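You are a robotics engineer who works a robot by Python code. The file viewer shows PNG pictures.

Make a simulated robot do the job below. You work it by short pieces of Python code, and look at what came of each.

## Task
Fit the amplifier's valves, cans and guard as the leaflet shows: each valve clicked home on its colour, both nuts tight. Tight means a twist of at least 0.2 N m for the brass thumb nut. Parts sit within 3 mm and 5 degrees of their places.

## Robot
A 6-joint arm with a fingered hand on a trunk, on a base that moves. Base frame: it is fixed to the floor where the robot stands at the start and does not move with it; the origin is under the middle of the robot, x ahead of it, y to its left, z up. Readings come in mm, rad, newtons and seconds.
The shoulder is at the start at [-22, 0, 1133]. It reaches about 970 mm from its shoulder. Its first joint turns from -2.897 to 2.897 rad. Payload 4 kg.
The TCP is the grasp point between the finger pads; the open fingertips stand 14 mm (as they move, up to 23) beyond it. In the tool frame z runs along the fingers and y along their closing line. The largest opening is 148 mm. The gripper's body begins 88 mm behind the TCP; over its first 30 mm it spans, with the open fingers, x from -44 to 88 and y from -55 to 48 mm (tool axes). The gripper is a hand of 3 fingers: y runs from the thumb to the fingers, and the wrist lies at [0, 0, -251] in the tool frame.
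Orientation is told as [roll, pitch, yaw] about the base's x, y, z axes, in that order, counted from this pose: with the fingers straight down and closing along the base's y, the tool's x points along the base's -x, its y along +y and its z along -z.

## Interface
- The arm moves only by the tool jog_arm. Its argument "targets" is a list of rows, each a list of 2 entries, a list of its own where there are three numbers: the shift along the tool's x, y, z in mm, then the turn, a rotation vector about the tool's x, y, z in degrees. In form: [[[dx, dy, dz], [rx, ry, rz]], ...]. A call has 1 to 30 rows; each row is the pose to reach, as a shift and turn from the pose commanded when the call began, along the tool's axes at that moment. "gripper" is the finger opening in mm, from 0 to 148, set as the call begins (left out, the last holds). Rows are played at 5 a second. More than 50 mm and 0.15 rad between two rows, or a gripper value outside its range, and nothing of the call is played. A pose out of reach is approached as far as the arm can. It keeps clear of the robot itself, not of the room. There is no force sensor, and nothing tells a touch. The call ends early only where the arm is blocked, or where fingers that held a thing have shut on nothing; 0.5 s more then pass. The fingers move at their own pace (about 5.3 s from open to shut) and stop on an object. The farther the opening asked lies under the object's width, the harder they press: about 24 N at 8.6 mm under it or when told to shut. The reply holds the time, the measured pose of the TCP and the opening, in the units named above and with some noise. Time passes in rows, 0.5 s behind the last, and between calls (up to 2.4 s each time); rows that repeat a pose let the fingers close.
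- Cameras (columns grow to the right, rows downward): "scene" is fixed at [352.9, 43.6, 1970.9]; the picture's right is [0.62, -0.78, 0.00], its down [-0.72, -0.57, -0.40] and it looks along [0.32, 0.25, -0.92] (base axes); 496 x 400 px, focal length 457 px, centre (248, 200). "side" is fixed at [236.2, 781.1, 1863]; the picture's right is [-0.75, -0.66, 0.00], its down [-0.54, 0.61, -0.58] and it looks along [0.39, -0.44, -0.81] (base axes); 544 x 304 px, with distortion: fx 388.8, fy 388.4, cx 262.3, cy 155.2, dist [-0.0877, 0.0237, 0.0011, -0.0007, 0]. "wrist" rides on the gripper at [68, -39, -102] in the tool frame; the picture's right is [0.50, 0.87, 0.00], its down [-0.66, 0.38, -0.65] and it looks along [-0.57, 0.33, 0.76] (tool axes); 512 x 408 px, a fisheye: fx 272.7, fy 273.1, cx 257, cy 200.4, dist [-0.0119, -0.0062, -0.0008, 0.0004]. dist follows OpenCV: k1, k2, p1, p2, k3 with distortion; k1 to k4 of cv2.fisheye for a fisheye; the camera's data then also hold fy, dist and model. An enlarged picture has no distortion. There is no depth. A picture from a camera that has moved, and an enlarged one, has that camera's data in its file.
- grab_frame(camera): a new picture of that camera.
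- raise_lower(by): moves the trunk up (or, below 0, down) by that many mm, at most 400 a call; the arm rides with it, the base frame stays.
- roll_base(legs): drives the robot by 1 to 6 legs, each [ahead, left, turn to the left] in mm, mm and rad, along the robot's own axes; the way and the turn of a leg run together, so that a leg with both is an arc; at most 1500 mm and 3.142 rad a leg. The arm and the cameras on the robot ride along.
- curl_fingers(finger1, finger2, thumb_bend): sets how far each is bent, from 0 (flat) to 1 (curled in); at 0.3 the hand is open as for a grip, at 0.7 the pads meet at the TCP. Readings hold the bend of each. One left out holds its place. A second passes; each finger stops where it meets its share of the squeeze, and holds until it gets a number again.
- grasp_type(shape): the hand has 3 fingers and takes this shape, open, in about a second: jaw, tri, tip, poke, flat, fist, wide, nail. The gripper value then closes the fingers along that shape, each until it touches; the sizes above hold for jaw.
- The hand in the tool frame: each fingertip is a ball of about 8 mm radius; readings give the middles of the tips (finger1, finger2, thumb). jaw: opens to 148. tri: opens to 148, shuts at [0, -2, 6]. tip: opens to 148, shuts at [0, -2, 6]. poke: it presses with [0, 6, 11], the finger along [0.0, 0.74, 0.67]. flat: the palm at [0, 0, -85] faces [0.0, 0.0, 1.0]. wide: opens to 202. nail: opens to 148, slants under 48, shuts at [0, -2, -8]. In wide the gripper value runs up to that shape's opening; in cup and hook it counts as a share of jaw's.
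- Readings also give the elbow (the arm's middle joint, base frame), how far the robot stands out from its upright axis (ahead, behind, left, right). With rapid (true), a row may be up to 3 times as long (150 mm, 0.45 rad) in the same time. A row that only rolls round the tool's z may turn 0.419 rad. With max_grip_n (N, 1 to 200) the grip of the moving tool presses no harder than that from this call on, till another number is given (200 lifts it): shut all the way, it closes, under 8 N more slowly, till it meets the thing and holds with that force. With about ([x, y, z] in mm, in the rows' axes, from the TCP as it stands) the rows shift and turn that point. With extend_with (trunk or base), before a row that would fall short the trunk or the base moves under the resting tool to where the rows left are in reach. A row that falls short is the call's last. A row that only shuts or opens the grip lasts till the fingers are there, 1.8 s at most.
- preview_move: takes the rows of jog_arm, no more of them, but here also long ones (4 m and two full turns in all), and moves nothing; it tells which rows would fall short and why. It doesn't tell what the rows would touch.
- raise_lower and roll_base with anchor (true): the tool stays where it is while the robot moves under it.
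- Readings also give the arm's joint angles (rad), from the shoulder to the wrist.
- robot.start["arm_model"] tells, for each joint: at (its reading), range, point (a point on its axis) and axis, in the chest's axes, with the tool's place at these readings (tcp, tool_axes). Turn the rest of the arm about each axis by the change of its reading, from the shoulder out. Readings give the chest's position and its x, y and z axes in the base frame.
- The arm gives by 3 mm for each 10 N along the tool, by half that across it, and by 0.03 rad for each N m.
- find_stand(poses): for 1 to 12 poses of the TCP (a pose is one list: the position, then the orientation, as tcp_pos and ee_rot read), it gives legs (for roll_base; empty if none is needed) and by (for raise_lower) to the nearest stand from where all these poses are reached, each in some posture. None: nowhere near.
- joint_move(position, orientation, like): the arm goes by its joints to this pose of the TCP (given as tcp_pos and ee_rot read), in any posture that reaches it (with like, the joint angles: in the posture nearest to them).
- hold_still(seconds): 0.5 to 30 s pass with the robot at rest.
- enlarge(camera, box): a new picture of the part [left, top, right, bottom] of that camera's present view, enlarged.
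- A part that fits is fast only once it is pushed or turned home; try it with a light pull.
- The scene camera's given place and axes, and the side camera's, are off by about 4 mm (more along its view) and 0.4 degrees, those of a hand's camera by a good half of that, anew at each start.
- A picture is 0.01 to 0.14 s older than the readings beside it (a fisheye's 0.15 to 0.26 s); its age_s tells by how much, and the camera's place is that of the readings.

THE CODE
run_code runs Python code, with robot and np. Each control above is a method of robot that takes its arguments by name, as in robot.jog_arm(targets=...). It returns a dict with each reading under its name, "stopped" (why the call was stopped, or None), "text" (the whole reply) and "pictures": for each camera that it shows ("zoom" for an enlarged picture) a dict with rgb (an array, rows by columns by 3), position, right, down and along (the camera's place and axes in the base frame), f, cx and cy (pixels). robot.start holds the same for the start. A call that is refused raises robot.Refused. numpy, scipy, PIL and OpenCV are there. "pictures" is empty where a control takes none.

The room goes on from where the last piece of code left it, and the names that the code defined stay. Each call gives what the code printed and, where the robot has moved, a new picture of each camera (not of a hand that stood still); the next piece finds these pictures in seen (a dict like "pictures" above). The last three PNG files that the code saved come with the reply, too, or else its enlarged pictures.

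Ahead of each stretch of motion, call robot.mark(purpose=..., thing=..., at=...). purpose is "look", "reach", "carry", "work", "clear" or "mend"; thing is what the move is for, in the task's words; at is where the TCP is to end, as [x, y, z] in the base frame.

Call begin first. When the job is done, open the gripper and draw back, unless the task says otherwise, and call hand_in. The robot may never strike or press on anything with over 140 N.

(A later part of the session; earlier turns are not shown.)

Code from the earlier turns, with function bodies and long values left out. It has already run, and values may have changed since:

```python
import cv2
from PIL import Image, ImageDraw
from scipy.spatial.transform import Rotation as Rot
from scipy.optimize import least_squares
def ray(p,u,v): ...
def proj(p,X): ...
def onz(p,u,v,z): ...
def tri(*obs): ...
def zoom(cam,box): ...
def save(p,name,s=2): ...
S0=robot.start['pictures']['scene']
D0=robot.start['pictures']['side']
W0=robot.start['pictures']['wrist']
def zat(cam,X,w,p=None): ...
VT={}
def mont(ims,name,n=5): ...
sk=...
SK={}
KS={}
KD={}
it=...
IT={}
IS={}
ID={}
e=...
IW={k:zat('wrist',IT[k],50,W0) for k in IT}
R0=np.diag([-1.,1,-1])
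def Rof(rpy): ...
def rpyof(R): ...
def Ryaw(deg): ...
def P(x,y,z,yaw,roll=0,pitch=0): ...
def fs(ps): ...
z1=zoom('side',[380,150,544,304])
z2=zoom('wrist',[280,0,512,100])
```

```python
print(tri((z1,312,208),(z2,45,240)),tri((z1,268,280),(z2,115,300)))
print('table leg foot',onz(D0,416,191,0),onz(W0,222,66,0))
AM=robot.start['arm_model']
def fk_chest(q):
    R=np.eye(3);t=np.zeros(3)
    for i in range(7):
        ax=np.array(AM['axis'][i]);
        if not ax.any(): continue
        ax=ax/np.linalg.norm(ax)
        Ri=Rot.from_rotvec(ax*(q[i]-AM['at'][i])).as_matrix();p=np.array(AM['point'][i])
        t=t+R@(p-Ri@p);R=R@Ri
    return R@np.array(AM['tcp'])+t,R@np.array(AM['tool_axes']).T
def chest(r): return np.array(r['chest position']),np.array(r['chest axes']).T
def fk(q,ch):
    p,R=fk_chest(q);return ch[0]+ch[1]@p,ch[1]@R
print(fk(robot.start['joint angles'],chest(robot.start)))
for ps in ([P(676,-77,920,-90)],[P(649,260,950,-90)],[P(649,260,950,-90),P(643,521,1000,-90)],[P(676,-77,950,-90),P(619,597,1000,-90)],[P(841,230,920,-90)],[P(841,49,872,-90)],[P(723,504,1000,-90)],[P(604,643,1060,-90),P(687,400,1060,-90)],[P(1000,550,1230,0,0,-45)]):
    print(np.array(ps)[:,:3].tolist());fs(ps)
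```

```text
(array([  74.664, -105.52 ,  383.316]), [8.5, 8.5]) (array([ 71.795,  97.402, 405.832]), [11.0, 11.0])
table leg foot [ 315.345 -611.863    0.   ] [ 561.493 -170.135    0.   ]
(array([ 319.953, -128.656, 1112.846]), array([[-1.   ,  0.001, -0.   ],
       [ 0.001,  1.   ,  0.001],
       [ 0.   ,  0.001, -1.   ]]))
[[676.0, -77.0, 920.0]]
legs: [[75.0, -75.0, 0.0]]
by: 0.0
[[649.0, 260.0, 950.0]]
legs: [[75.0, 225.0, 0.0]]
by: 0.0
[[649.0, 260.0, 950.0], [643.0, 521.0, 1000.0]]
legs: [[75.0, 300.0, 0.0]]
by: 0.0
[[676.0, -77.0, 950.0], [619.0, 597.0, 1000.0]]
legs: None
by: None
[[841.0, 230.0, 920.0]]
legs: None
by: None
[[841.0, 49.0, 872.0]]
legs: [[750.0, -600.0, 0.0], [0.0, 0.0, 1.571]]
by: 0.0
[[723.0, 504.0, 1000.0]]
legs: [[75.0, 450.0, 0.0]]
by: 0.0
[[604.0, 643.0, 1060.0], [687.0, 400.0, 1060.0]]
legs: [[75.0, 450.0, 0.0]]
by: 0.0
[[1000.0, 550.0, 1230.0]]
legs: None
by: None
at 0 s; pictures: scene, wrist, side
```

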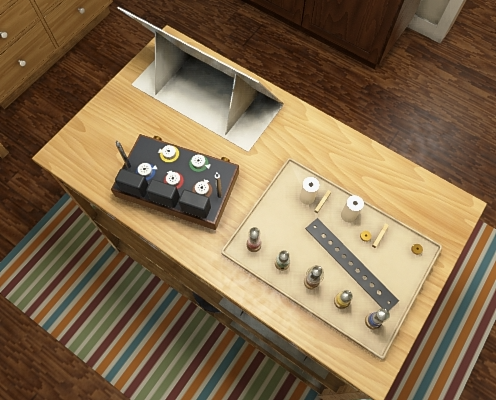

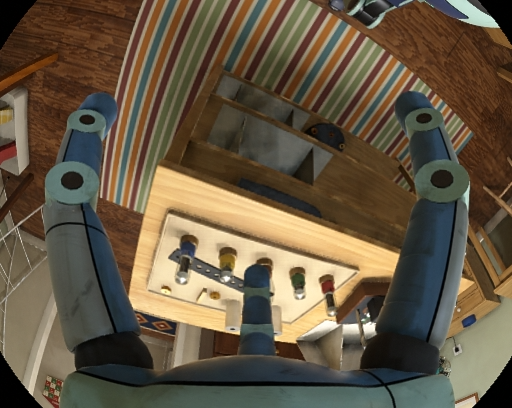

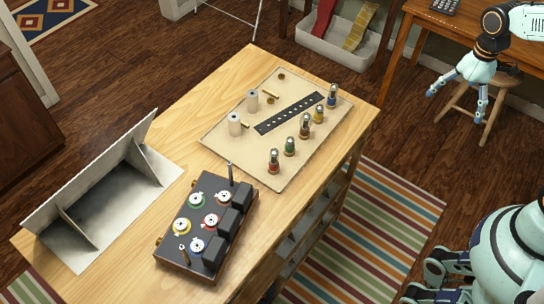

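```python
print('toe L',onz(z2,68,314,15),'toe R',onz(z2,24,278,15))
print('plate corner',tri((z1,433,117),(z2,218,113)),tri((z1,380,195),(z2,303,252)))
print('belly',tri((z1,385,160),(z2,200,245)))
for z in (700,750,800,850,900): print(z,onz(z2,200,245,z),onz(z1,380,170,z))
lo=np.array([r[0] for r in AM['range']]);hi=np.array([r[1] for r in AM['range']]);IDX=[0,1,3,4,5,6]
def ik(p,R,ch,q0):
    def f(x):
        q=np.zeros(7);q[IDX]=x;pp,RR=fk(q,ch)
        return np.r_[pp-p,300*Rot.from_matrix(RR@R.T).as_rotvec()]
    s=least_squares(f,np.array(q0)[IDX],method='lm');q=np.zeros(7);q[IDX]=s.x
    return q,np.linalg.norm(s.fun)
def ch_at(x,y,h,dz=0):
    c,A=chest(robot.start);Rz=Rot.from_euler('z',h).as_matrix()
    return Rz@(c-[-1.4,0,0])+[x,y,dz],Rz@A
q0=np.array([0,0.3,0,1.5,0,1.2,0.])
for z in (870,950,1060,1150,1230):
    out=[]
    for x in (250,300,350,500,600,640,660,680,700):
        q,e=ik(np.array([x,0,z]),Ryaw(-90),ch_at(0,0,0),q0);out.append((x,round(e),np.round(q[[1,3,5]],2).tolist()))
    print(z,out)
```

```text
toe L [ 78.495 107.41   15.   ] toe R [ 84.542 -85.569  15.   ]
plate corner (array([ 59.98 , -70.416, 864.081]), [1.2, 1.2]) (array([ 57.349,  85.744, 845.739]), [9.2, 9.2])
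belly (array([ 79.542,   7.437, 810.414]), [1.3, 1.3])
700 [ 34.334  55.832 700.   ] [ 60.46  -51.228 700.   ]
750 [ 55.419  33.966 750.   ] [ 68.015 -15.444 750.   ]
800 [ 76.504  12.1   800.   ] [ 75.571  20.339 800.   ]
850 [ 97.589  -9.766 850.   ] [ 83.126  56.123 850.   ]
900 [118.674 -31.632 900.   ] [ 90.682  91.907 900.   ]
870 [(250, 0, [0.3, 2.59, 0.13]), (300, 0, [0.35, 2.44, 0.23]), (350, 0, [0.41, 2.28, 0.33]), (500, 0, [0.64, 1.75, 0.63]), (600, 0, [0.85, 1.29, 0.88]), (640, 0, [0.96, 1.05, 1.0]), (660, 0, [1.03, 0.91, 1.08]), (680, 0, [1.12, 0.72, 1.18]), (700, 0, [1.27, 0.4, 1.35])]
950 [(250, 0, [0.02, 2.56, 0.44]), (300, 0, [0.11, 2.42, 0.49]), (350, 0, [0.2, 2.26, 0.55]), (500, 0, [0.49, 1.73, 0.79]), (600, 0, [0.73, 1.27, 1.02]), (640, 0, [0.85, 1.03, 1.14]), (660, 0, [0.93, 0.88, 1.21]), (680, 0, [1.02, 0.68, 1.31]), (700, 0, [1.24, 0.23, 1.55])]
1060 [(250, 0, [-0.27, 2.43, 0.86]), (300, 0, [-0.14, 2.29, 0.86]), (350, 0, [-0.01, 2.15, 0.88]), (500, 0, [0.34, 1.63, 1.05]), (600, 0, [0.62, 1.15, 1.25]), (640, 0, [0.76, 0.88, 1.38]), (660, 0, [0.86, 0.69, 1.47]), (680, 0, [1.05, 0.31, 1.66]), (700, 14, [1.1, 0.21, 1.68])]
1150 [(250, 0, [-0.39, 2.25, 1.16]), (300, 0, [-0.25, 2.12, 1.15]), (350, 0, [-0.12, 1.99, 1.15]), (500, 0, [0.27, 1.47, 1.28]), (600, 0, [0.59, 0.94, 1.49]), (640, 0, [0.79, 0.56, 1.67]), (660, 6, [0.97, 0.21, 1.83]), (680, 21, [0.97, 0.21, 1.79]), (700, 35, [0.98, 0.21, 1.75])]
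1230 [(250, 0, [-0.43, 2.04, 1.4]), (300, 0, [-0.29, 1.93, 1.38]), (350, 0, [-0.16, 1.8, 1.38]), (500, 0, [0.25, 1.26, 1.5]), (600, 0, [0.66, 0.58, 1.78]), (640, 18, [0.85, 0.21, 1.92]), (660, 32, [0.86, 0.21, 1.88]), (680, 47, [0.87, 0.21, 1.84]), (700, 61, [0.88, 0.21, 1.8])]
at 0 s; pictures: none, as the robot has not moved
```

```python
CP=np.array([68.,-39,-102])
Rs=Rof(robot.start['ee_rot'])
print(Rs.T@(W0['position']-robot.start['tcp_pos']),Rs.T@W0['right'],Rs.T@W0['down'],Rs.T@W0['along'])
g=robot.grab_frame(camera='wrist');print(g.keys(),g['text'],g['pictures']['wrist']['position'],g['pictures']['wrist']['along'])
tilt=np.radians(40.85);az=np.radians(150)
CA=np.array([np.sin(tilt)*np.cos(az),np.sin(tilt)*np.sin(az),np.cos(tilt)]);CR=np.array([.5,np.sqrt(.75),0]);CD=np.cross(CA,CR)
def wcam(p,R):
    d={k:W0[k] for k in ('f','fy','cx','cy','dist','model')}
    d.update(position=p+R@CP,right=R@CR,down=R@CD,along=R@CA);return d
LF=np.array([[897,444,1118],[857,860,1118],[1002,877,860],[1042,461,860.]]);ln=np.array([.867,.084,.49])
chS=ch_at(320,215,0.07)
def cost(x,pr=False):
    q=np.zeros(7);q[IDX]=x;p,R=fk(q,chS);c=wcam(p,R);uv=proj(c,LF)
    d=c['position']-LF;dist=np.linalg.norm(d,axis=1);res=(d@ln)/dist**2*1640
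    pen=np.sum(np.maximum(0,125-uv[:,0])+np.maximum(0,uv[:,0]-388)+np.maximum(0,15-uv[:,1])+np.maximum(0,uv[:,1]-262))
    tips=p+(R@np.array([[71,41,6],[-71,41,6],[0,-82,6]]).T).T
    pen+=np.maximum(0,1180-tips[:,2]).sum()+300*(np.maximum(0,q-hi+.2)[IDX].sum()+np.maximum(0,lo+.2-q)[IDX].sum()+max(0,.6-q[3]))
    if pr: print(q,p,np.degrees(rpyof(R)),c['position'],uv.round().tolist(),res)
    return -res.min()-0.2*res.mean()+pen*.02+.03*abs(q[6]+2)+.1*abs(q[4])
from scipy.optimize import minimize
for j7 in (0,1,2,2.7):
    s=minimize(cost,[-.4,.7,.7,0,1.5,j7],method='Nelder-Mead',options=dict(maxiter=3000,maxfev=3000));print(s.fun);cost(s.x,True)
```

```text
[  67.563  -39.865 -102.672] [0.5   0.866 0.001] [-0.654  0.379 -0.655] [-0.567  0.327  0.756]
dict_keys(['stopped', 'text', 'taken', 'pictures']) taken [ 252.1 -170.  1216.4] [ 0.567  0.327 -0.756]
0.021115433873352706
[-0.595  0.523  0.     0.6   -0.002  1.587 -0.   ] [ 815.741  598.658 1328.559] [ 18.828   3.898 -52.151] [ 722.466  604.875 1416.95 ] [[128.0, 173.0], [388.0, 15.0], [327.0, 47.0], [177.0, 139.0]] [0.098 0.08  0.027 0.03 ]
-0.45603193756309107
[-0.57   0.412  0.     0.65   0.001  1.205  1.078] [ 870.56   612.182 1429.349] [  20.592   40.095 -109.29 ] [ 802.022  635.488 1535.703] [[176.0, 262.0], [125.0, 15.0], [167.0, 54.0], [197.0, 207.0]] [1.031 0.994 0.406 0.415]
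-0.9889148745803199
[-0.438  0.553  0.     0.642  0.001  1.105  2.464] [ 962.667  569.282 1342.413] [-36.479  22.042 149.296] [ 967.964  532.078 1465.456] [[388.0, 261.0], [125.0, 213.0], [202.0, 148.0], [375.0, 166.0]] [2.938 1.629 0.803 1.037]
-1.070858549644855
[-0.356  0.584  0.     0.695  0.001  1.063  2.679] [ 997.109  521.923 1297.307] [-37.005  13.971 135.173] [1004.62   471.808 1415.559] [[388.0, 262.0], [126.0, 262.0], [193.0, 174.0], [369.0, 146.0]] [3.925 1.515 0.834 1.273]
at 0 s; pictures: none, as the robot has not moved
```

```python
robot.mark(purpose='reach',thing="the amplifier's valves, cans and guard",at=[648,108,1114])
r=robot.roll_base(legs=[[311,215,0.0]])
print(r['text'])
```

```text
time: 6.7
tcp_pos: [584.4, 52.9, 1112.7]
ee_rot: [0.0, -0.001, 0.006]
width: 147.7
shape: jaw
bend: [0.3, 0.3, 0.3]
fingertips: [[71.0, 40.5, 5.7], [-71.2, 41.0, 5.7], [-0.3, -81.4, 6.0]]
joint angles: [0.396, -0.087, 0.0, 2.073, 0.056, 1.042, -1.991]
elbow: [294.5, 180.3, 1506.7]
trunk travel left (down, up): [-282.0, 35.0]
robot x, y, heading: [264.4, 180.2, 0.01]
stands out: [403.0, 272.0, 336.0, 260.0]
chest position: [211.5, 182.0, 1137.2]
chest axes: [[0.9923, 0.0045, -0.1241], [-0.0046, 1.0, 0.0], [0.1241, 0.0006, 0.9923]]
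stopped in leg 1: the robot was blocked (the scanner: something stands in the base's way); the commanded pose is now the measured one
at 7 s; pictures: scene, wrist, side
```

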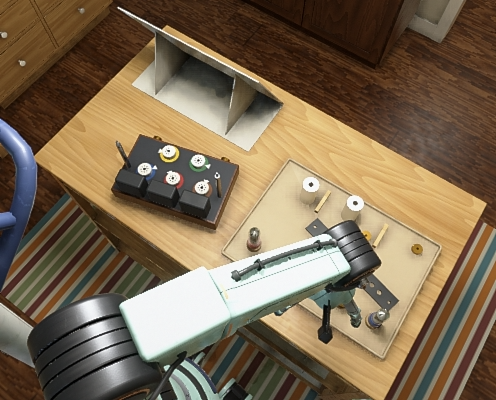

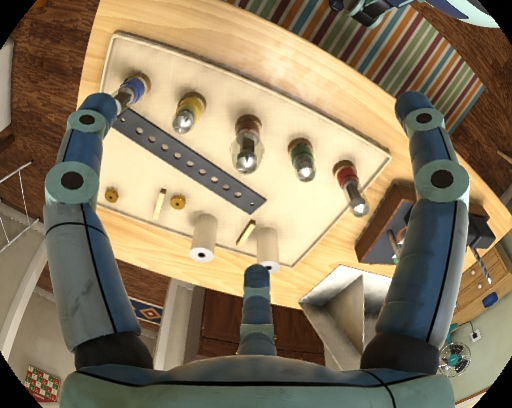

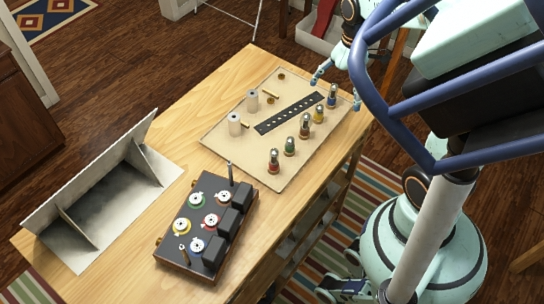

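```python
last=r
def rect(p,X,half,res=0.1):
    n=int(round(half/res));g=np.arange(-n,n+1)*res
    gx,gy=np.meshgrid(g,-g)
    pts=np.stack([X[0]+gx.ravel(),X[1]+gy.ravel(),np.full(gx.size,X[2])],1)
    uv=proj(p,pts).reshape(2*n+1,2*n+1,2).astype(np.float32)-PO
    return cv2.remap(p['rgb'],uv[...,0],uv[...,1],cv2.INTER_CUBIC),(lambda u,v:np.array([X[0]+(u-n)*res,X[1]-(v-n)*res,X[2]]))
PO=np.float32(0.5)
def blobs(im,dark,rmin,rmax,res=.1,thr=None):
    g=cv2.GaussianBlur(cv2.cvtColor(im,cv2.COLOR_RGB2GRAY),(0,0),1.)
    out=[]
    for t in ([thr] if thr else range(30,230,10)):
        m=((g<t) if dark else (g>t)).astype(np.uint8)
        n,lab,st,ce=cv2.connectedComponentsWithStats(m)
        for i in range(1,n):
            rr=np.sqrt(st[i,4]/np.pi)*res
            if rmin<rr<rmax and st[i,4]>.55*st[i,2]*st[i,3] and .5<st[i,2]/st[i,3]<2 and st[i,0]>0 and st[i,1]>0 and st[i,0]+st[i,2]<g.shape[1] and st[i,1]+st[i,3]<g.shape[0]: out.append((ce[i,0],ce[i,1],rr,t))
    return np.array(out)
def hole(p,X,dark,rmin,rmax,half=16):
    im,f=rect(p,X,half);b=blobs(im,dark,rmin,rmax)
    if not len(b): return None,None,im
    d=np.hypot(b[:,0]-im.shape[1]/2,b[:,1]-im.shape[0]/2);c=b[d.argmin()]
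    b=b[np.hypot(b[:,0]-c[0],b[:,1]-c[1])<15];c=np.median(b,0)
    im=im.copy();cv2.circle(im,(int(c[0]),int(c[1])),int(c[2]*10),(255,0,0),1)
    return f(c[0],c[1]),c[2],im
def socket(p,X,half=22):
    im,f=rect(p,X,half);b=blobs(im,True,1.1,2.2)
    cl=[]
    for x in b:
        for c in cl:
            if np.hypot(*(c[0][:2]-x[:2]))<10: c.append(x);break
        else: cl.append([x])
    pts=np.array([np.median(c,0)[:2] for c in cl if len(c)>=3])
    if len(pts)<5: return None,None,im
    s=least_squares(lambda x:np.hypot(pts[:,0]-x[0],pts[:,1]-x[1])-x[2],[*pts.mean(0),95],loss='cauchy')
    ok=abs(s.fun)<4;a=np.arctan2(-(pts[ok,1]-s.x[1]),pts[ok,0]-s.x[0]);ang=np.degrees(np.angle(np.exp(8j*a).sum())/8)+22.5
    im=im.copy();cv2.circle(im,(int(s.x[0]),int(s.x[1])),int(s.x[2]),(255,0,0),1)
    return f(*s.x[:2]),(round(s.x[2]/10,2),round(ang,2),int(ok.sum())),im
FE={'s_'+k:SK[k].copy() for k in sk}
for k in FE: FE[k][2]=918
FE.update({k:IT[k].copy() for k in IT});FE['gA'][2]=FE['gB'][2]=862
def detect(name,p,X):
    if name.startswith('s_'): return socket(p,X)
    if name.startswith('can'): return hole(p,X,True,5.5,8.5)
    if name.startswith('nut'): return hole(p,X,True,2.3,3.8,11)
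    if name in('gA','gB'): return hole(p,X,False,1.5,4,14)
    if name.startswith('g'): return hole(p,X,False,3.5,7,14)
OBS=[];VIEWS={}
def addobs(name,view,p,X):
    d=X-p['position'];c=np.array([d@p['right'],d@p['down'],d@p['along']]);c/=np.linalg.norm(c)
    VIEWS.setdefault(view,{k:np.array(p[k]) for k in('position','right','down','along')})
    OBS[:]=[o for o in OBS if o[:2]!=(name,view)];OBS.append((name,view,c))
ims=[]
for n in FE:
    for view,src in(('scene',(KS,IS)),('side',(KD,ID)),('w0',(None,IW))):
        if n.startswith('s_') and src[0] is None or view=='w0' and n in('can1','gA','gB'): continue
        p=src[0][n[2:]] if n.startswith('s_') else src[1][n]
        X,e,im=detect(n,p,FE[n]);print(n,view,X,e);ims.append(cv2.resize(im,(200,200)))
        if X is not None: addobs(n,view,p,X)
mont(ims,'m1.png',9)
W1=r['pictures']['wrist']
Z1={k:zat('wrist',[*VT[k][:2],915],84,W1) for k in VT}
mont(list(Z1.values()),'m2.png',3)
```

```text
s_yellow scene [695.889 584.081 918.   ] (np.float64(8.7), np.float64(18.98), 8)
s_yellow side [701.598 583.808 918.   ] (np.float64(8.72), np.float64(18.85), 8)
s_green scene [723.268 504.576 918.   ] (np.float64(8.7), np.float64(19.03), 8)
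s_green side [728.951 504.244 918.   ] (np.float64(8.71), np.float64(18.9), 8)
s_blue scene [617.368 597.3   918.   ] (np.float64(8.7), np.float64(18.99), 8)
s_blue side [623.064 597.136 918.   ] (np.float64(8.71), np.float64(18.87), 8)
s_red scene [643.424 521.498 918.   ] (np.float64(8.7), np.float64(19.03), 8)
s_red side [649.021 521.391 918.   ] (np.float64(8.71), np.float64(18.86), 8)
s_brown scene [669.54  445.834 918.   ] (np.float64(8.7), np.float64(19.01), 8)
s_brown side [674.9   445.569 918.   ] (np.float64(8.72), np.float64(18.88), 8)
can1 scene [839.483 229.185 940.171] 6.825528180431139
can1 side [844.417 229.538 940.171] 6.880182719431547
can2 scene [867.106 114.996 937.521] 6.870714987452768
can2 side [872.519 112.814 937.521] 6.924202565522805
can2 w0 None None
nut1 scene [839.754  48.744 875.853] 3.306651567736342
nut1 side [844.119  49.832 875.853] 3.365252855502991
nut1 w0 [848.658  48.829 875.853] 3.086586284794393
nut2 scene [889.582 -70.613 877.833] 3.295173933266047
nut2 side [893.529 -68.695 877.833] 3.345036901629296
nut2 w0 [896.593 -71.879 877.833] 3.2297081865460884
gA scene [782.804 164.124 862.   ] 2.2201413059634225
gA side [788.175 164.327 862.   ] 1.8901017663237176
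gB scene [734.68  -87.105 862.   ] 2.276419325843135
gB side [739.193 -86.798 862.   ] 1.6234549139418029
Traceback (most recent call last):
  File "code12", line 62, in <module>
    W1=r['pictures']['wrist']
       ~~~~~~~~~~~~~^^^^^^^^^
KeyError: 'wrist'
at 7 s; pictures: m1.png
```

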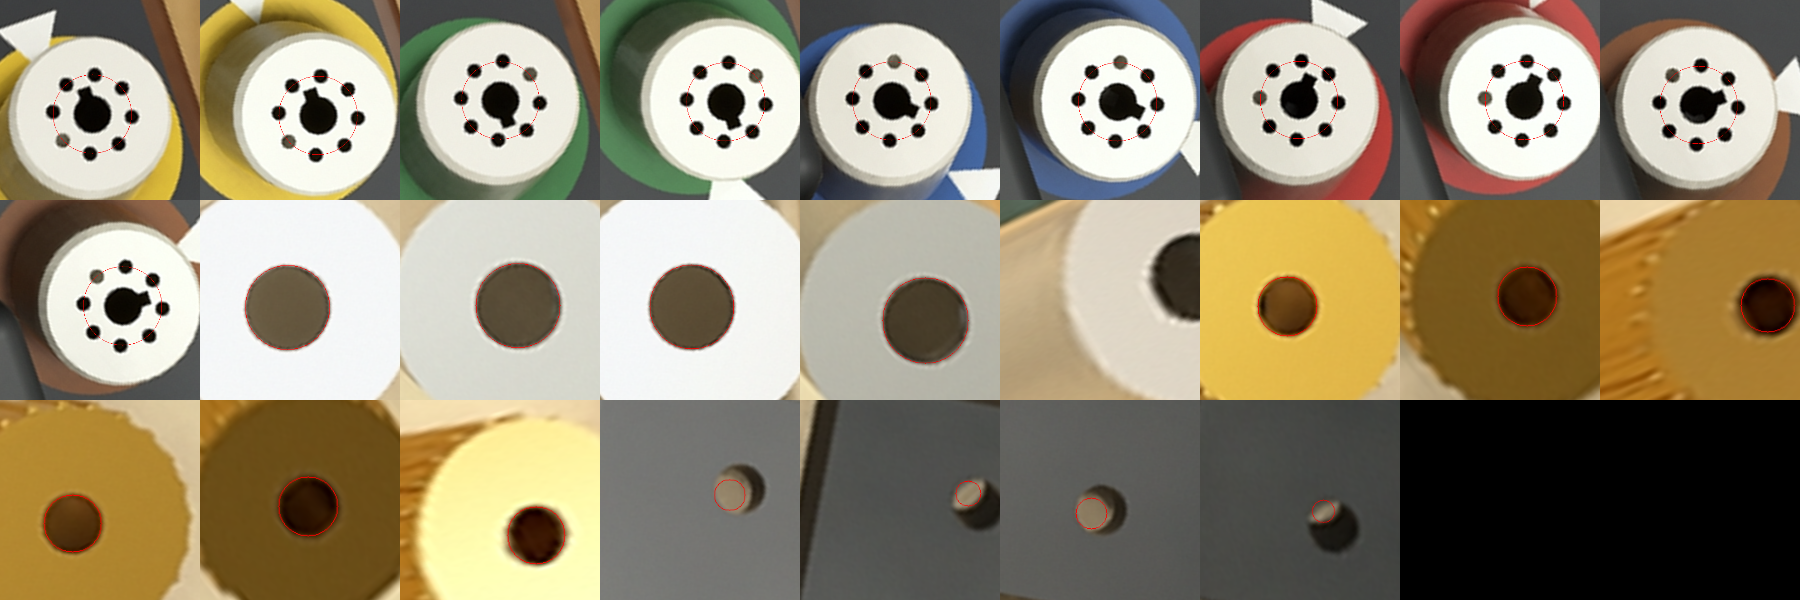

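```python
def grab(c): return robot.grab_frame(camera=c)['pictures'][c]
W1=grab('wrist')
def zat(cam,X,w,p=None):
    p=p or {'scene':S0,'side':D0}[cam]
    u,v=proj(p,X)[0];H,W=p['rgb'].shape[:2];h=w*H/W if cam!='wrist' else w
    u=np.clip(u,w/2,W-w/2);v=np.clip(v,h/2,H-h/2)
    return zoom(cam,[u-w/2,v-h/2,u+w/2,v+h/2])
ZZ={}
def observe(view,names,Wp,out='m1.png'):
    ims=[]
    for n in names:
        d=np.linalg.norm(FE[n]-Wp['position']);w=max(40,272*60/d)
        p=zat('wrist',FE[n],w,Wp);ZZ[view,n]=p
        X,e,im=detect(n,p,FE[n]);print(n,view,X,e);ims.append(cv2.resize(im,(200,200)))
        if X is not None: addobs(n,view,p,X)
    mont(ims,out,8)
observe('w1',['can2','nut1','nut2','gA','gB'],W1)
X,e,im=hole(IW['can2'],FE['can2']+[12,0,0],True,5.5,8.5);print(X,e);addobs('can2','w0',IW['can2'],X)
Z1={k:zat('wrist',[*VT[k][:2],915],84,W1) for k in VT}
Z1['f']=zoom('wrist',[380,80,470,170])
mont(list(Z1.values()),'m2.png',3)
```

```text
can2 w1 [876.827 117.619 937.521] 6.993655777280253
nut1 w1 [846.793  49.858 875.853] 3.33731372777131
nut2 w1 [896.389 -69.304 877.833] 3.3101399790746684
gA w1 [790.251 165.952 862.   ] 1.6669868944849247
gB w1 [742.739 -86.511 862.   ] 1.9251798034212424
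[883.63  119.795 937.521] 7.041791262548307
at 7 s; pictures: m1.png, m2.png
```

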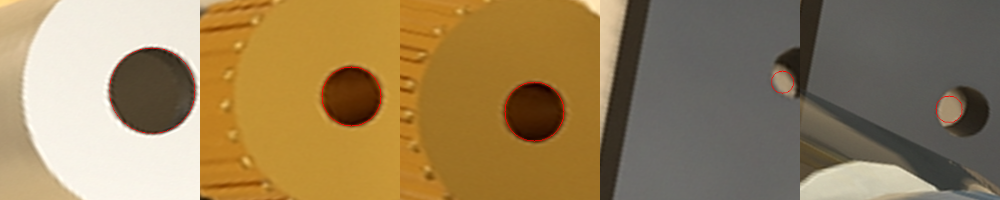

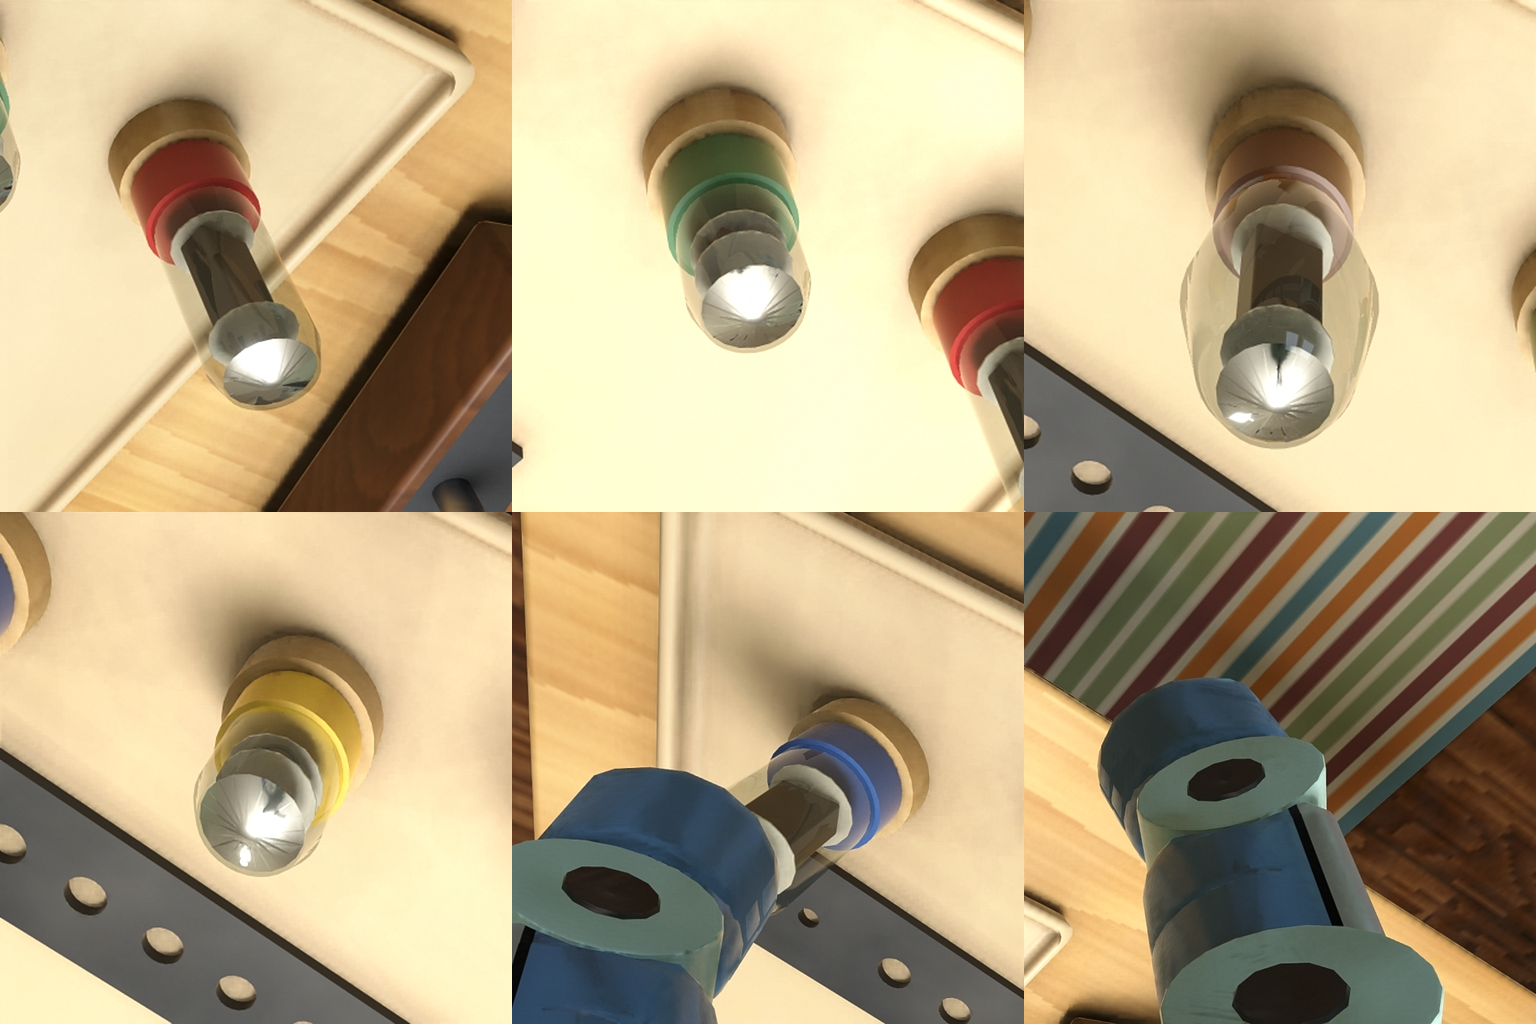

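```python
chS=chest(last)
for j7 in (2,2.7):
    s=minimize(cost,[-.4,.6,.7,0,1.1,j7],method='Nelder-Mead',options=dict(maxiter=3000,maxfev=3000));print(s.fun);cost(s.x,True)
for j5 in (-.4,.4):
    s=minimize(cost,[-.4,.6,.7,j5,1.1,2.5],method='Nelder-Mead',options=dict(maxiter=3000,maxfev=3000));print(s.fun);cost(s.x,True)
```

```text
-0.813647869858273
[-0.508  0.619  0.     0.6   -0.001  0.974  2.443] [ 937.616  556.741 1339.76 ] [-42.322  25.63  147.624] [ 930.921  513.814 1460.854] [[388.0, 262.0], [125.0, 209.0], [207.0, 158.0], [377.0, 178.0]] [2.698 1.371 0.666 0.883]
-0.9023885951567836
[-0.425  0.645  0.     0.685  0.     0.903  2.701] [ 974.56   507.36  1285.019] [-43.642  14.925 132.476] [ 970.309  449.553 1399.872] [[388.0, 262.0], [125.0, 262.0], [201.0, 183.0], [376.0, 153.0]] [3.907 1.27  0.694 1.113]
-0.6969910975383037
[-0.608  0.602  0.     0.602 -0.275  0.951  2.644] [ 927.78   573.39  1365.745] [-43.06   32.226 141.563] [ 905.008  538.934 1487.587] [[388.0, 262.0], [125.0, 235.0], [197.0, 184.0], [363.0, 192.0]] [2.207 1.327 0.618 0.765]
-0.9399802312023244
[-0.295  0.679  0.     0.79   0.343  0.91   2.586] [ 979.57   474.973 1213.318] [-41.968  -1.166 131.67 ] [ 996.863  396.566 1313.839] [[375.0, 262.0], [132.0, 250.0], [209.0, 153.0], [388.0, 103.0]] [5.79  1.072 0.667 1.375]
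at 7 s; pictures: none, as the robot has not moved
```

```python
qL=np.array([-0.43,0.66,0,0.62,0,0.99,2.68]);cost(qL[IDX],True)
qa=np.array(last['joint angles'])
TIPS=np.array([[71,41,6],[-71,41,6],[0,-82,6.]])
mind=1e9
for t in np.linspace(0,1,21):
    p,R=fk(qa+(qL-qa)*t,chS);tp=p+TIPS@R.T
    mind=min(mind,min(np.linalg.norm(x-(LF[0]+s*(LF[1]-LF[0]))) for x in tp for s in np.linspace(0,1,30)))
print('clear',mind)
assert mind>60
p,R=fk(qL,chS)
robot.mark(purpose='look',thing='the leaflet',at=p.round().tolist())
last=robot.joint_move(position=p.tolist(),orientation=rpyof(R).tolist(),like=qL.tolist());print(last['text'])
```

```text
[-0.43  0.66  0.    0.62  0.    0.99  2.68] [ 966.513  507.146 1291.154] [-41.349  15.051 134.291] [ 966.535  452.551 1407.646] [[382.0, 249.0], [121.0, 251.0], [196.0, 172.0], [370.0, 144.0]] [3.748 1.269 0.688 1.085]
clear 100.63726858003942
time: 11.9
tcp_pos: [965.8, 507.5, 1291.6]
ee_rot: [-0.717, 0.262, 2.342]
width: 147.7
shape: jaw
bend: [0.3, 0.3, 0.3]
fingertips: [[71.0, 40.5, 5.7], [-71.2, 41.0, 5.7], [-0.3, -81.4, 6.0]]
joint angles: [-0.431, 0.667, 0.0, 0.604, -0.005, 1.002, 2.688]
elbow: [508.8, 291.2, 1370.9]
trunk travel left (down, up): [-282.0, 35.0]
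robot x, y, heading: [264.4, 180.2, 0.01]
stands out: [756.0, 272.0, 390.0, 260.0]
chest position: [211.4, 182.0, 1137.2]
chest axes: [[0.9923, 0.0045, -0.1241], [-0.0046, 1.0, 0.0], [0.1241, 0.0006, 0.9923]]
at 12 s; pictures: scene, wrist, side
```

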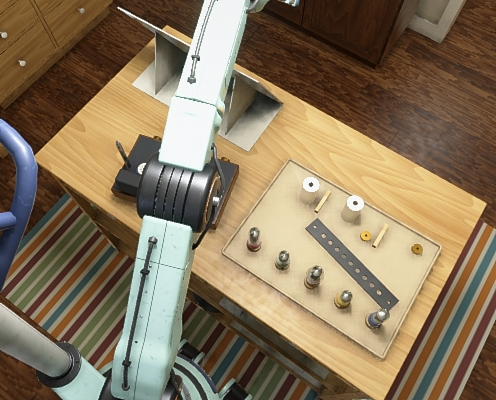

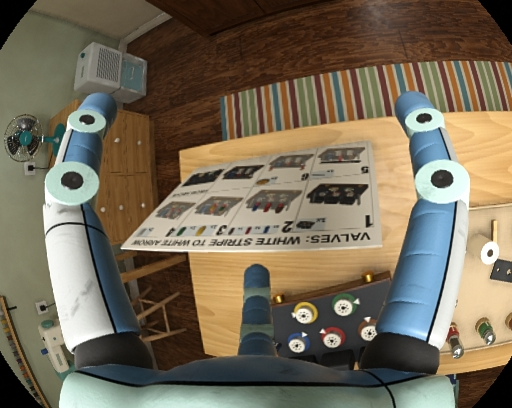

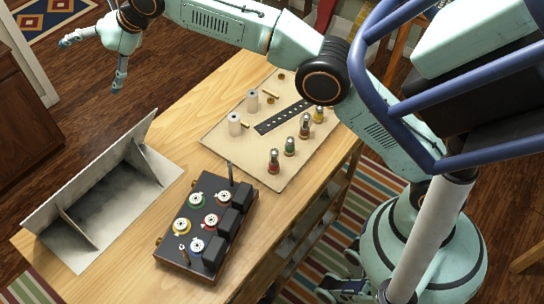

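```python
W2=grab('wrist')
tiles=[zoom('wrist',[u,v,u+70,v+70]) for u in range(112,350,54) for v in (132,188)]
def plane_pt(p,u,v):
    o,d=ray(p,u,v);return o+d*((LF[0]+[5,0,0]-o)@ln)/(d@ln)
cs=np.array([plane_pt(W2,*x) for x in [(383,248),(121,249),(196,168),(371,141)]]);print(cs)
Wd,Hd=2000,1414
a_,b_=np.meshgrid(np.linspace(-.01,1.01,Wd),np.linspace(-.01,1.01,Hd));a_=a_.reshape(-1,1);b_=b_.reshape(-1,1)
pts=(cs[0]*(1-a_)+cs[1]*a_)*(1-b_)+(cs[3]*(1-a_)+cs[2]*a_)*b_
acc=np.zeros((Hd,Wd,3));wt=np.zeros((Hd,Wd,1))+1e-6
for t in tiles:
    uv=proj(t,pts).reshape(Hd,Wd,2).astype(np.float32)-PO
    w=np.clip(np.minimum(np.minimum(uv[...,0],511-uv[...,0]),np.minimum(uv[...,1],511-uv[...,1])),0,30)[...,None]
    acc+=w*cv2.remap(t['rgb'],uv[...,0],uv[...,1],cv2.INTER_CUBIC);wt+=w
LEAF=(acc/wt).astype(np.uint8);Image.fromarray(LEAF).save('leaf.png')
zv=zoom('wrist',[432,295,512,375]);save(zv,'m2.png')
observe('w2',['s_yellow','s_green','s_blue','s_red','s_brown','can1','gA'],W2)
```

```text
[[ 899.059  443.068 1123.364]
 [ 861.561  861.048 1118.059]
 [1015.84   891.392  839.878]
 [1048.716  457.673  856.059]]
s_yellow w2 [699.209 583.9   918.   ] (np.float64(8.74), np.float64(19.01), 8)
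s_green w2 [726.69  504.094 918.   ] (np.float64(8.74), np.float64(18.98), 8)
s_blue w2 [620.272 597.155 918.   ] (np.float64(8.74), np.float64(18.99), 8)
s_red w2 [646.487 521.155 918.   ] (np.float64(8.73), np.float64(18.98), 8)
s_brown w2 [672.675 445.202 918.   ] (np.float64(8.73), np.float64(18.97), 8)
can1 w2 [844.419 228.894 940.171] 6.891662942823264
gA w2 [787.658 164.112 862.   ] 2.373744352460882
at 12 s; pictures: leaf.png, m2.png, m1.png
```

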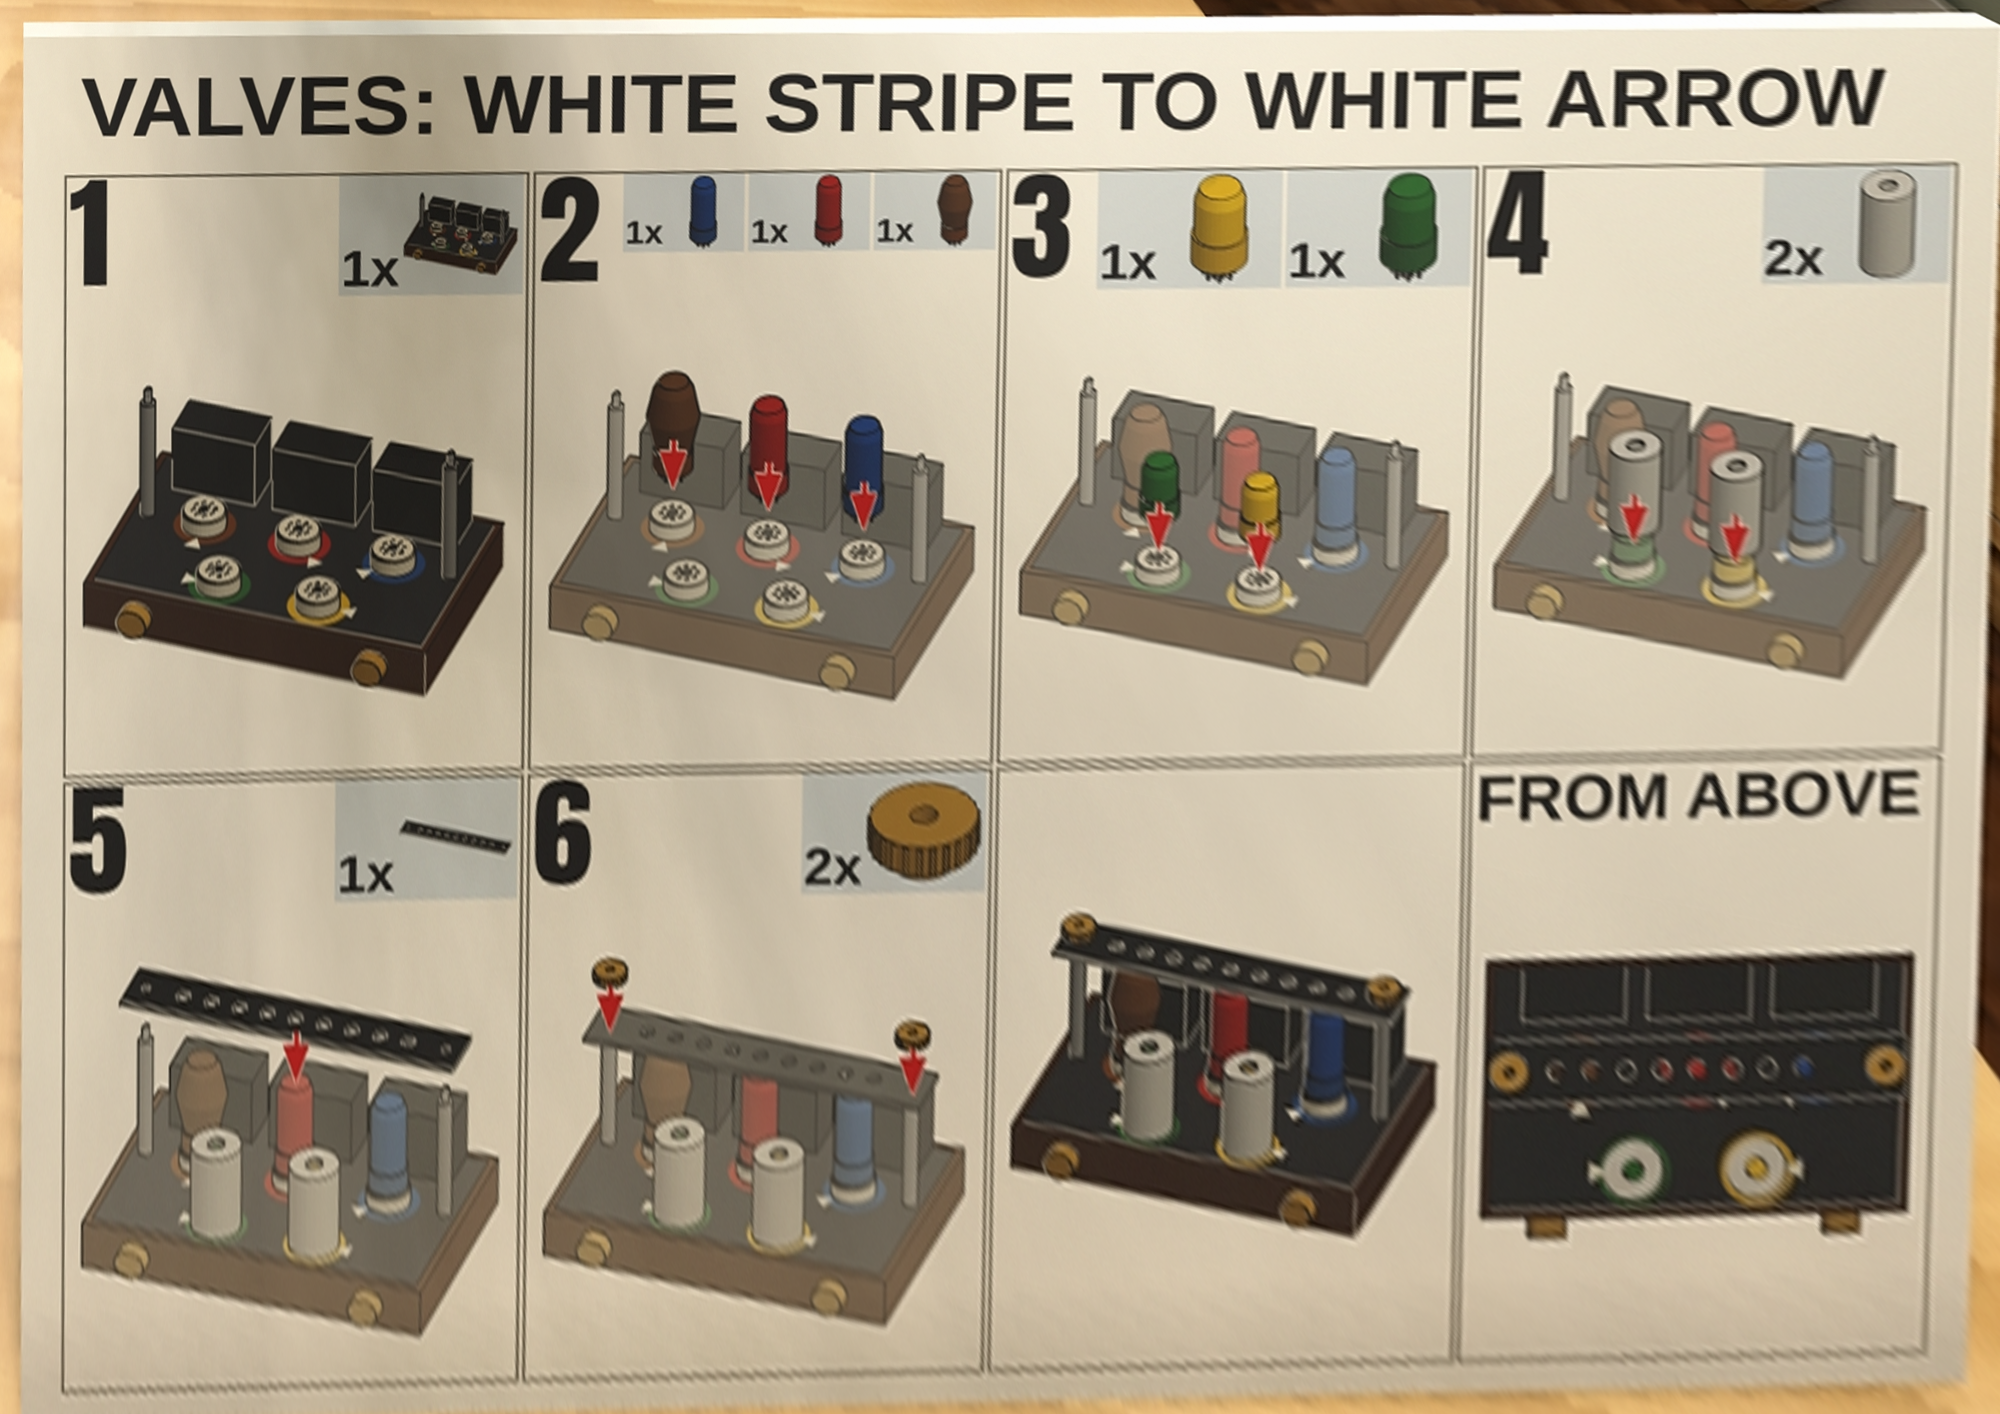

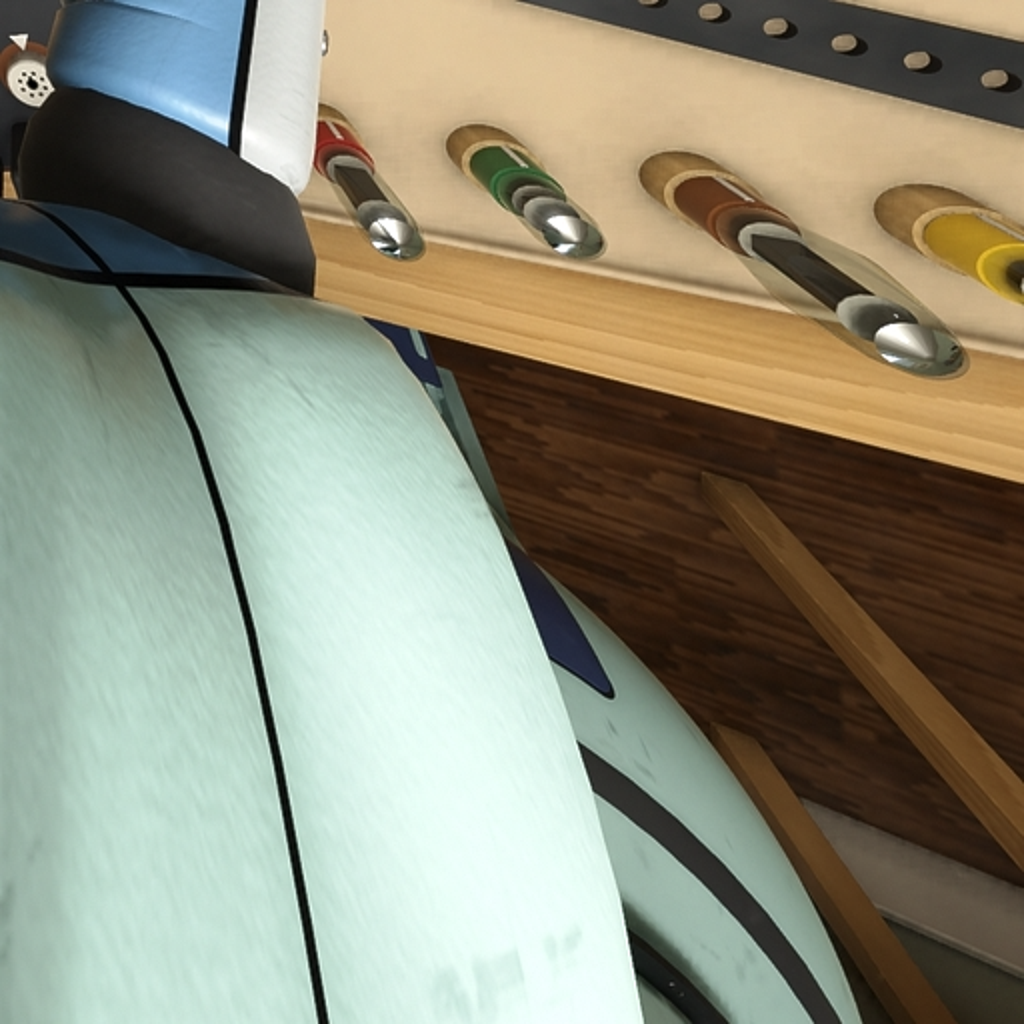

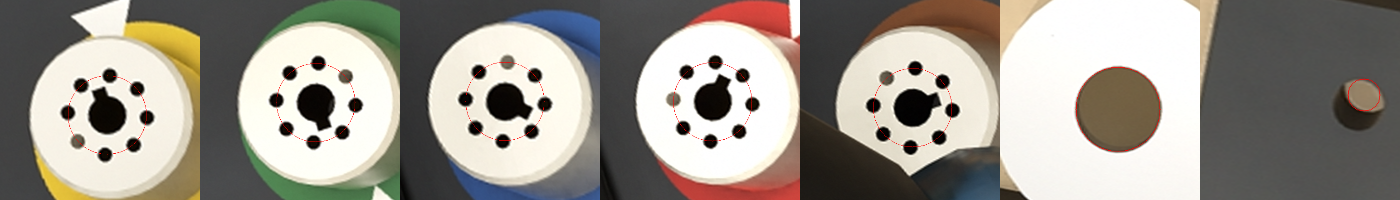

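```python
from scipy.ndimage import map_coordinates,gaussian_filter,gaussian_filter1d
def circfit(p,X,r,search=1.5,angs=None,fixr=False,iters=2,sign=0):
    X=np.array(X,float);angs=np.radians(np.arange(0,360,4) if angs is None else np.array(angs))
    img=p['rgb'].astype(float)
    for _ in range(iters):
        rs=np.arange(r-search,r+search,.04);dirs=np.stack([np.cos(angs),np.sin(angs),0*angs],1)
        pts=X+dirs[:,None,:]*rs[None,:,None];uv=proj(p,pts.reshape(-1,3))-PO
        pr=np.stack([map_coordinates(img[...,c],[uv[:,1],uv[:,0]],order=1,mode='nearest') for c in range(3)],1).reshape(len(angs),len(rs),3)
        gd=gaussian_filter1d(pr,4,axis=1,order=1,mode='nearest');g=np.linalg.norm(gd,axis=2) if not sign else sign*gd.sum(2)
        E=X+dirs*rs[g.argmax(1)][:,None]
        s=least_squares(lambda x:np.hypot(E[:,0]-x[0],E[:,1]-x[1])-(r if fixr else x[2]),[X[0],X[1],r],loss='cauchy',f_scale=.12)
        X[:2]=s.x[:2];r=r if fixr else s.x[2];search=min(search,.8)
    im,f=rect(p,X,r+5);n=im.shape[0]//2;im=im.copy()
    for e in E: cv2.circle(im,(int(round(n+(e[0]-X[0])*10)),int(round(n-(e[1]-X[1])*10))),1,(255,0,0),-1)
    return X,(round(float(r),2),round(float(np.mean(abs(s.fun)<.15)),2)),im
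ims=[]
for n,view,p,uv in[('postL','scene',KS['postL'],(245,205)),('postR','scene',KS['postR'],(247,204)),('postL','side',KD['postL'],(258,138)),('postR','side',KD['postR'],(260,143))]:
    X,e,im=circfit(p,onz(p,*uv,1028),2.1,.8);print(n,view,X,e);ims.append(cv2.resize(im,(200,200)));addobs(n,view,p,X);FE[n]=X
mont(ims,'m1.png',8)
def campose(view,x,vx=None):
    V=VIEWS[view] if isinstance(view,str) else view
    A=np.stack([V['right'],V['down'],V['along']],1)
    d=x if vx is None else x+vx
    return V['position']+A@d[:3],A@Rot.from_rotvec(d[3:]*1e-3).as_matrix()
CAL={'scene':np.zeros(6),'side':np.zeros(6),'wrist':np.zeros(6)};VN={}
def bundle(sp=.15,sr=.3,pr=True):
    names=sorted({o[0] for o in OBS});wv=sorted({o[1] for o in OBS if o[1][0]=='w'});nv=len(wv)
    def f(x,pr=False):
        C={'scene':campose('scene',x[:6]),'side':campose('side',x[6:12])}
        for i,v in enumerate(wv): C[v]=campose(v,x[12:18],x[18+6*i:24+6*i])
        Xs=dict(zip(names,x[18+6*nv:].reshape(-1,3)));res=[]
        for n,v,c in OBS:
            o,A=C[v];e=np.cross(A.T@(Xs[n]-o),c);res.append(e/.1)
            if pr and np.linalg.norm(e)>.2: print('  res',n,v,np.linalg.norm(e).round(2))
        res+=[x[:6]/[4,4,8,7,7,7],x[6:12]/[4,4,8,7,7,7],x[12:18]/[2.3,2.3,4,4,4,4],(x[18:18+6*nv].reshape(-1,6)/[sp,sp,sp,sr,sr,sr]).ravel()]
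        res+=[(Xs[n]-FE[n])/50 for n in names]
        return np.concatenate(res)
    x0=np.r_[CAL['scene'],CAL['side'],CAL['wrist'],np.zeros(6*nv),np.concatenate([FE[n] for n in names])]
    s=least_squares(f,x0,loss='soft_l1',f_scale=2);x=s.x;f(x,True)
    sd=np.sqrt(np.diag(np.linalg.inv(s.jac.T@s.jac)))
    CAL.update(scene=x[:6],side=x[6:12],wrist=x[12:18])
    for i,v in enumerate(wv): VN[v]=x[18+6*i:24+6*i]
    print('cost',s.cost,CAL,'sd',sd[12:18])
    for n,X,e in zip(names,x[18+6*nv:].reshape(-1,3),sd[18+6*nv:].reshape(-1,3)):
        FE[n]=X.copy()
        if pr: print(n,X.round(2),e.round(2))
bundle();print(VN)
for rr,W in((robot.start,W0),(r,W1),(last,W2)):
    Rs=Rof(rr['ee_rot']);print(Rs.T@(W['position']-rr['tcp_pos']),Rs.T@W['right']*10,Rs.T@W['along']*10)
```

```text
postL scene [ 602.273  643.011 1028.   ] (2.02, 0.72)
postR scene [ 685.798  400.464 1028.   ] (2.04, 1.0)
postL side [ 607.693  642.593 1028.   ] (2.06, 1.0)
postR side [ 690.72   399.866 1028.   ] (2.01, 1.0)
  res gA side 0.24
  res can2 w1 0.34
  res can1 w2 0.25
cost 31.44327445589748 {'scene': array([ 2.262, -3.516, -0.221,  0.689,  1.227, -5.057]), 'side': array([ 1.443, -0.561, -2.672, -0.077, -2.043, -6.815]), 'wrist': array([-2.032, -1.182,  0.988,  0.804,  1.487, -3.048])} sd [0.64  1.158 2.651 1.035 0.721 1.217]
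can1 [846.96 229.91 938.91] [0.87 0.88 2.71]
can2 [873.71 115.32 939.31] [0.94 0.97 2.74]
gA [790.5  164.33 860.71] [0.86 0.89 2.78]
gB [743.11 -87.95 861.57] [1.03 1.16 2.77]
nut1 [848.57  48.67 873.44] [0.95 1.02 2.76]
nut2 [900.06 -71.26 874.04] [1.06 1.17 2.75]
postL [ 606.44  643.29 1027.44] [0.86 1.17 2.7 ]
postR [ 691.06  400.65 1028.24] [0.8  0.86 2.68]
s_blue [622.12 597.65 916.9 ] [0.8  1.09 2.77]
s_brown [675.01 445.99 917.35] [0.77 0.89 2.75]
s_green [728.75 505.14 917.17] [0.79 0.95 2.75]
s_red [648.58 521.8  917.08] [0.78 0.98 2.76]
s_yellow [700.95 584.79 916.87] [0.8  1.06 2.76]
{'w0': array([ 0.055, -0.066,  0.114,  0.342,  0.193, -0.092]), 'w1': array([-0.065,  0.082, -0.202, -0.29 , -0.284,  0.472]), 'w2': array([ 0.002, -0.019,  0.064, -0.032,  0.082, -0.34 ])}
[  67.563  -39.865 -102.672] [5.003 8.659 0.013] [-5.673  3.266  7.56 ]
[  69.024  -37.686 -103.369] [5.002 8.659 0.003] [-5.659  3.267  7.57 ]
[  69.627  -39.131 -102.23 ] [4.984 8.669 0.008] [-5.661  3.248  7.577]
at 12 s; pictures: m1.png
```

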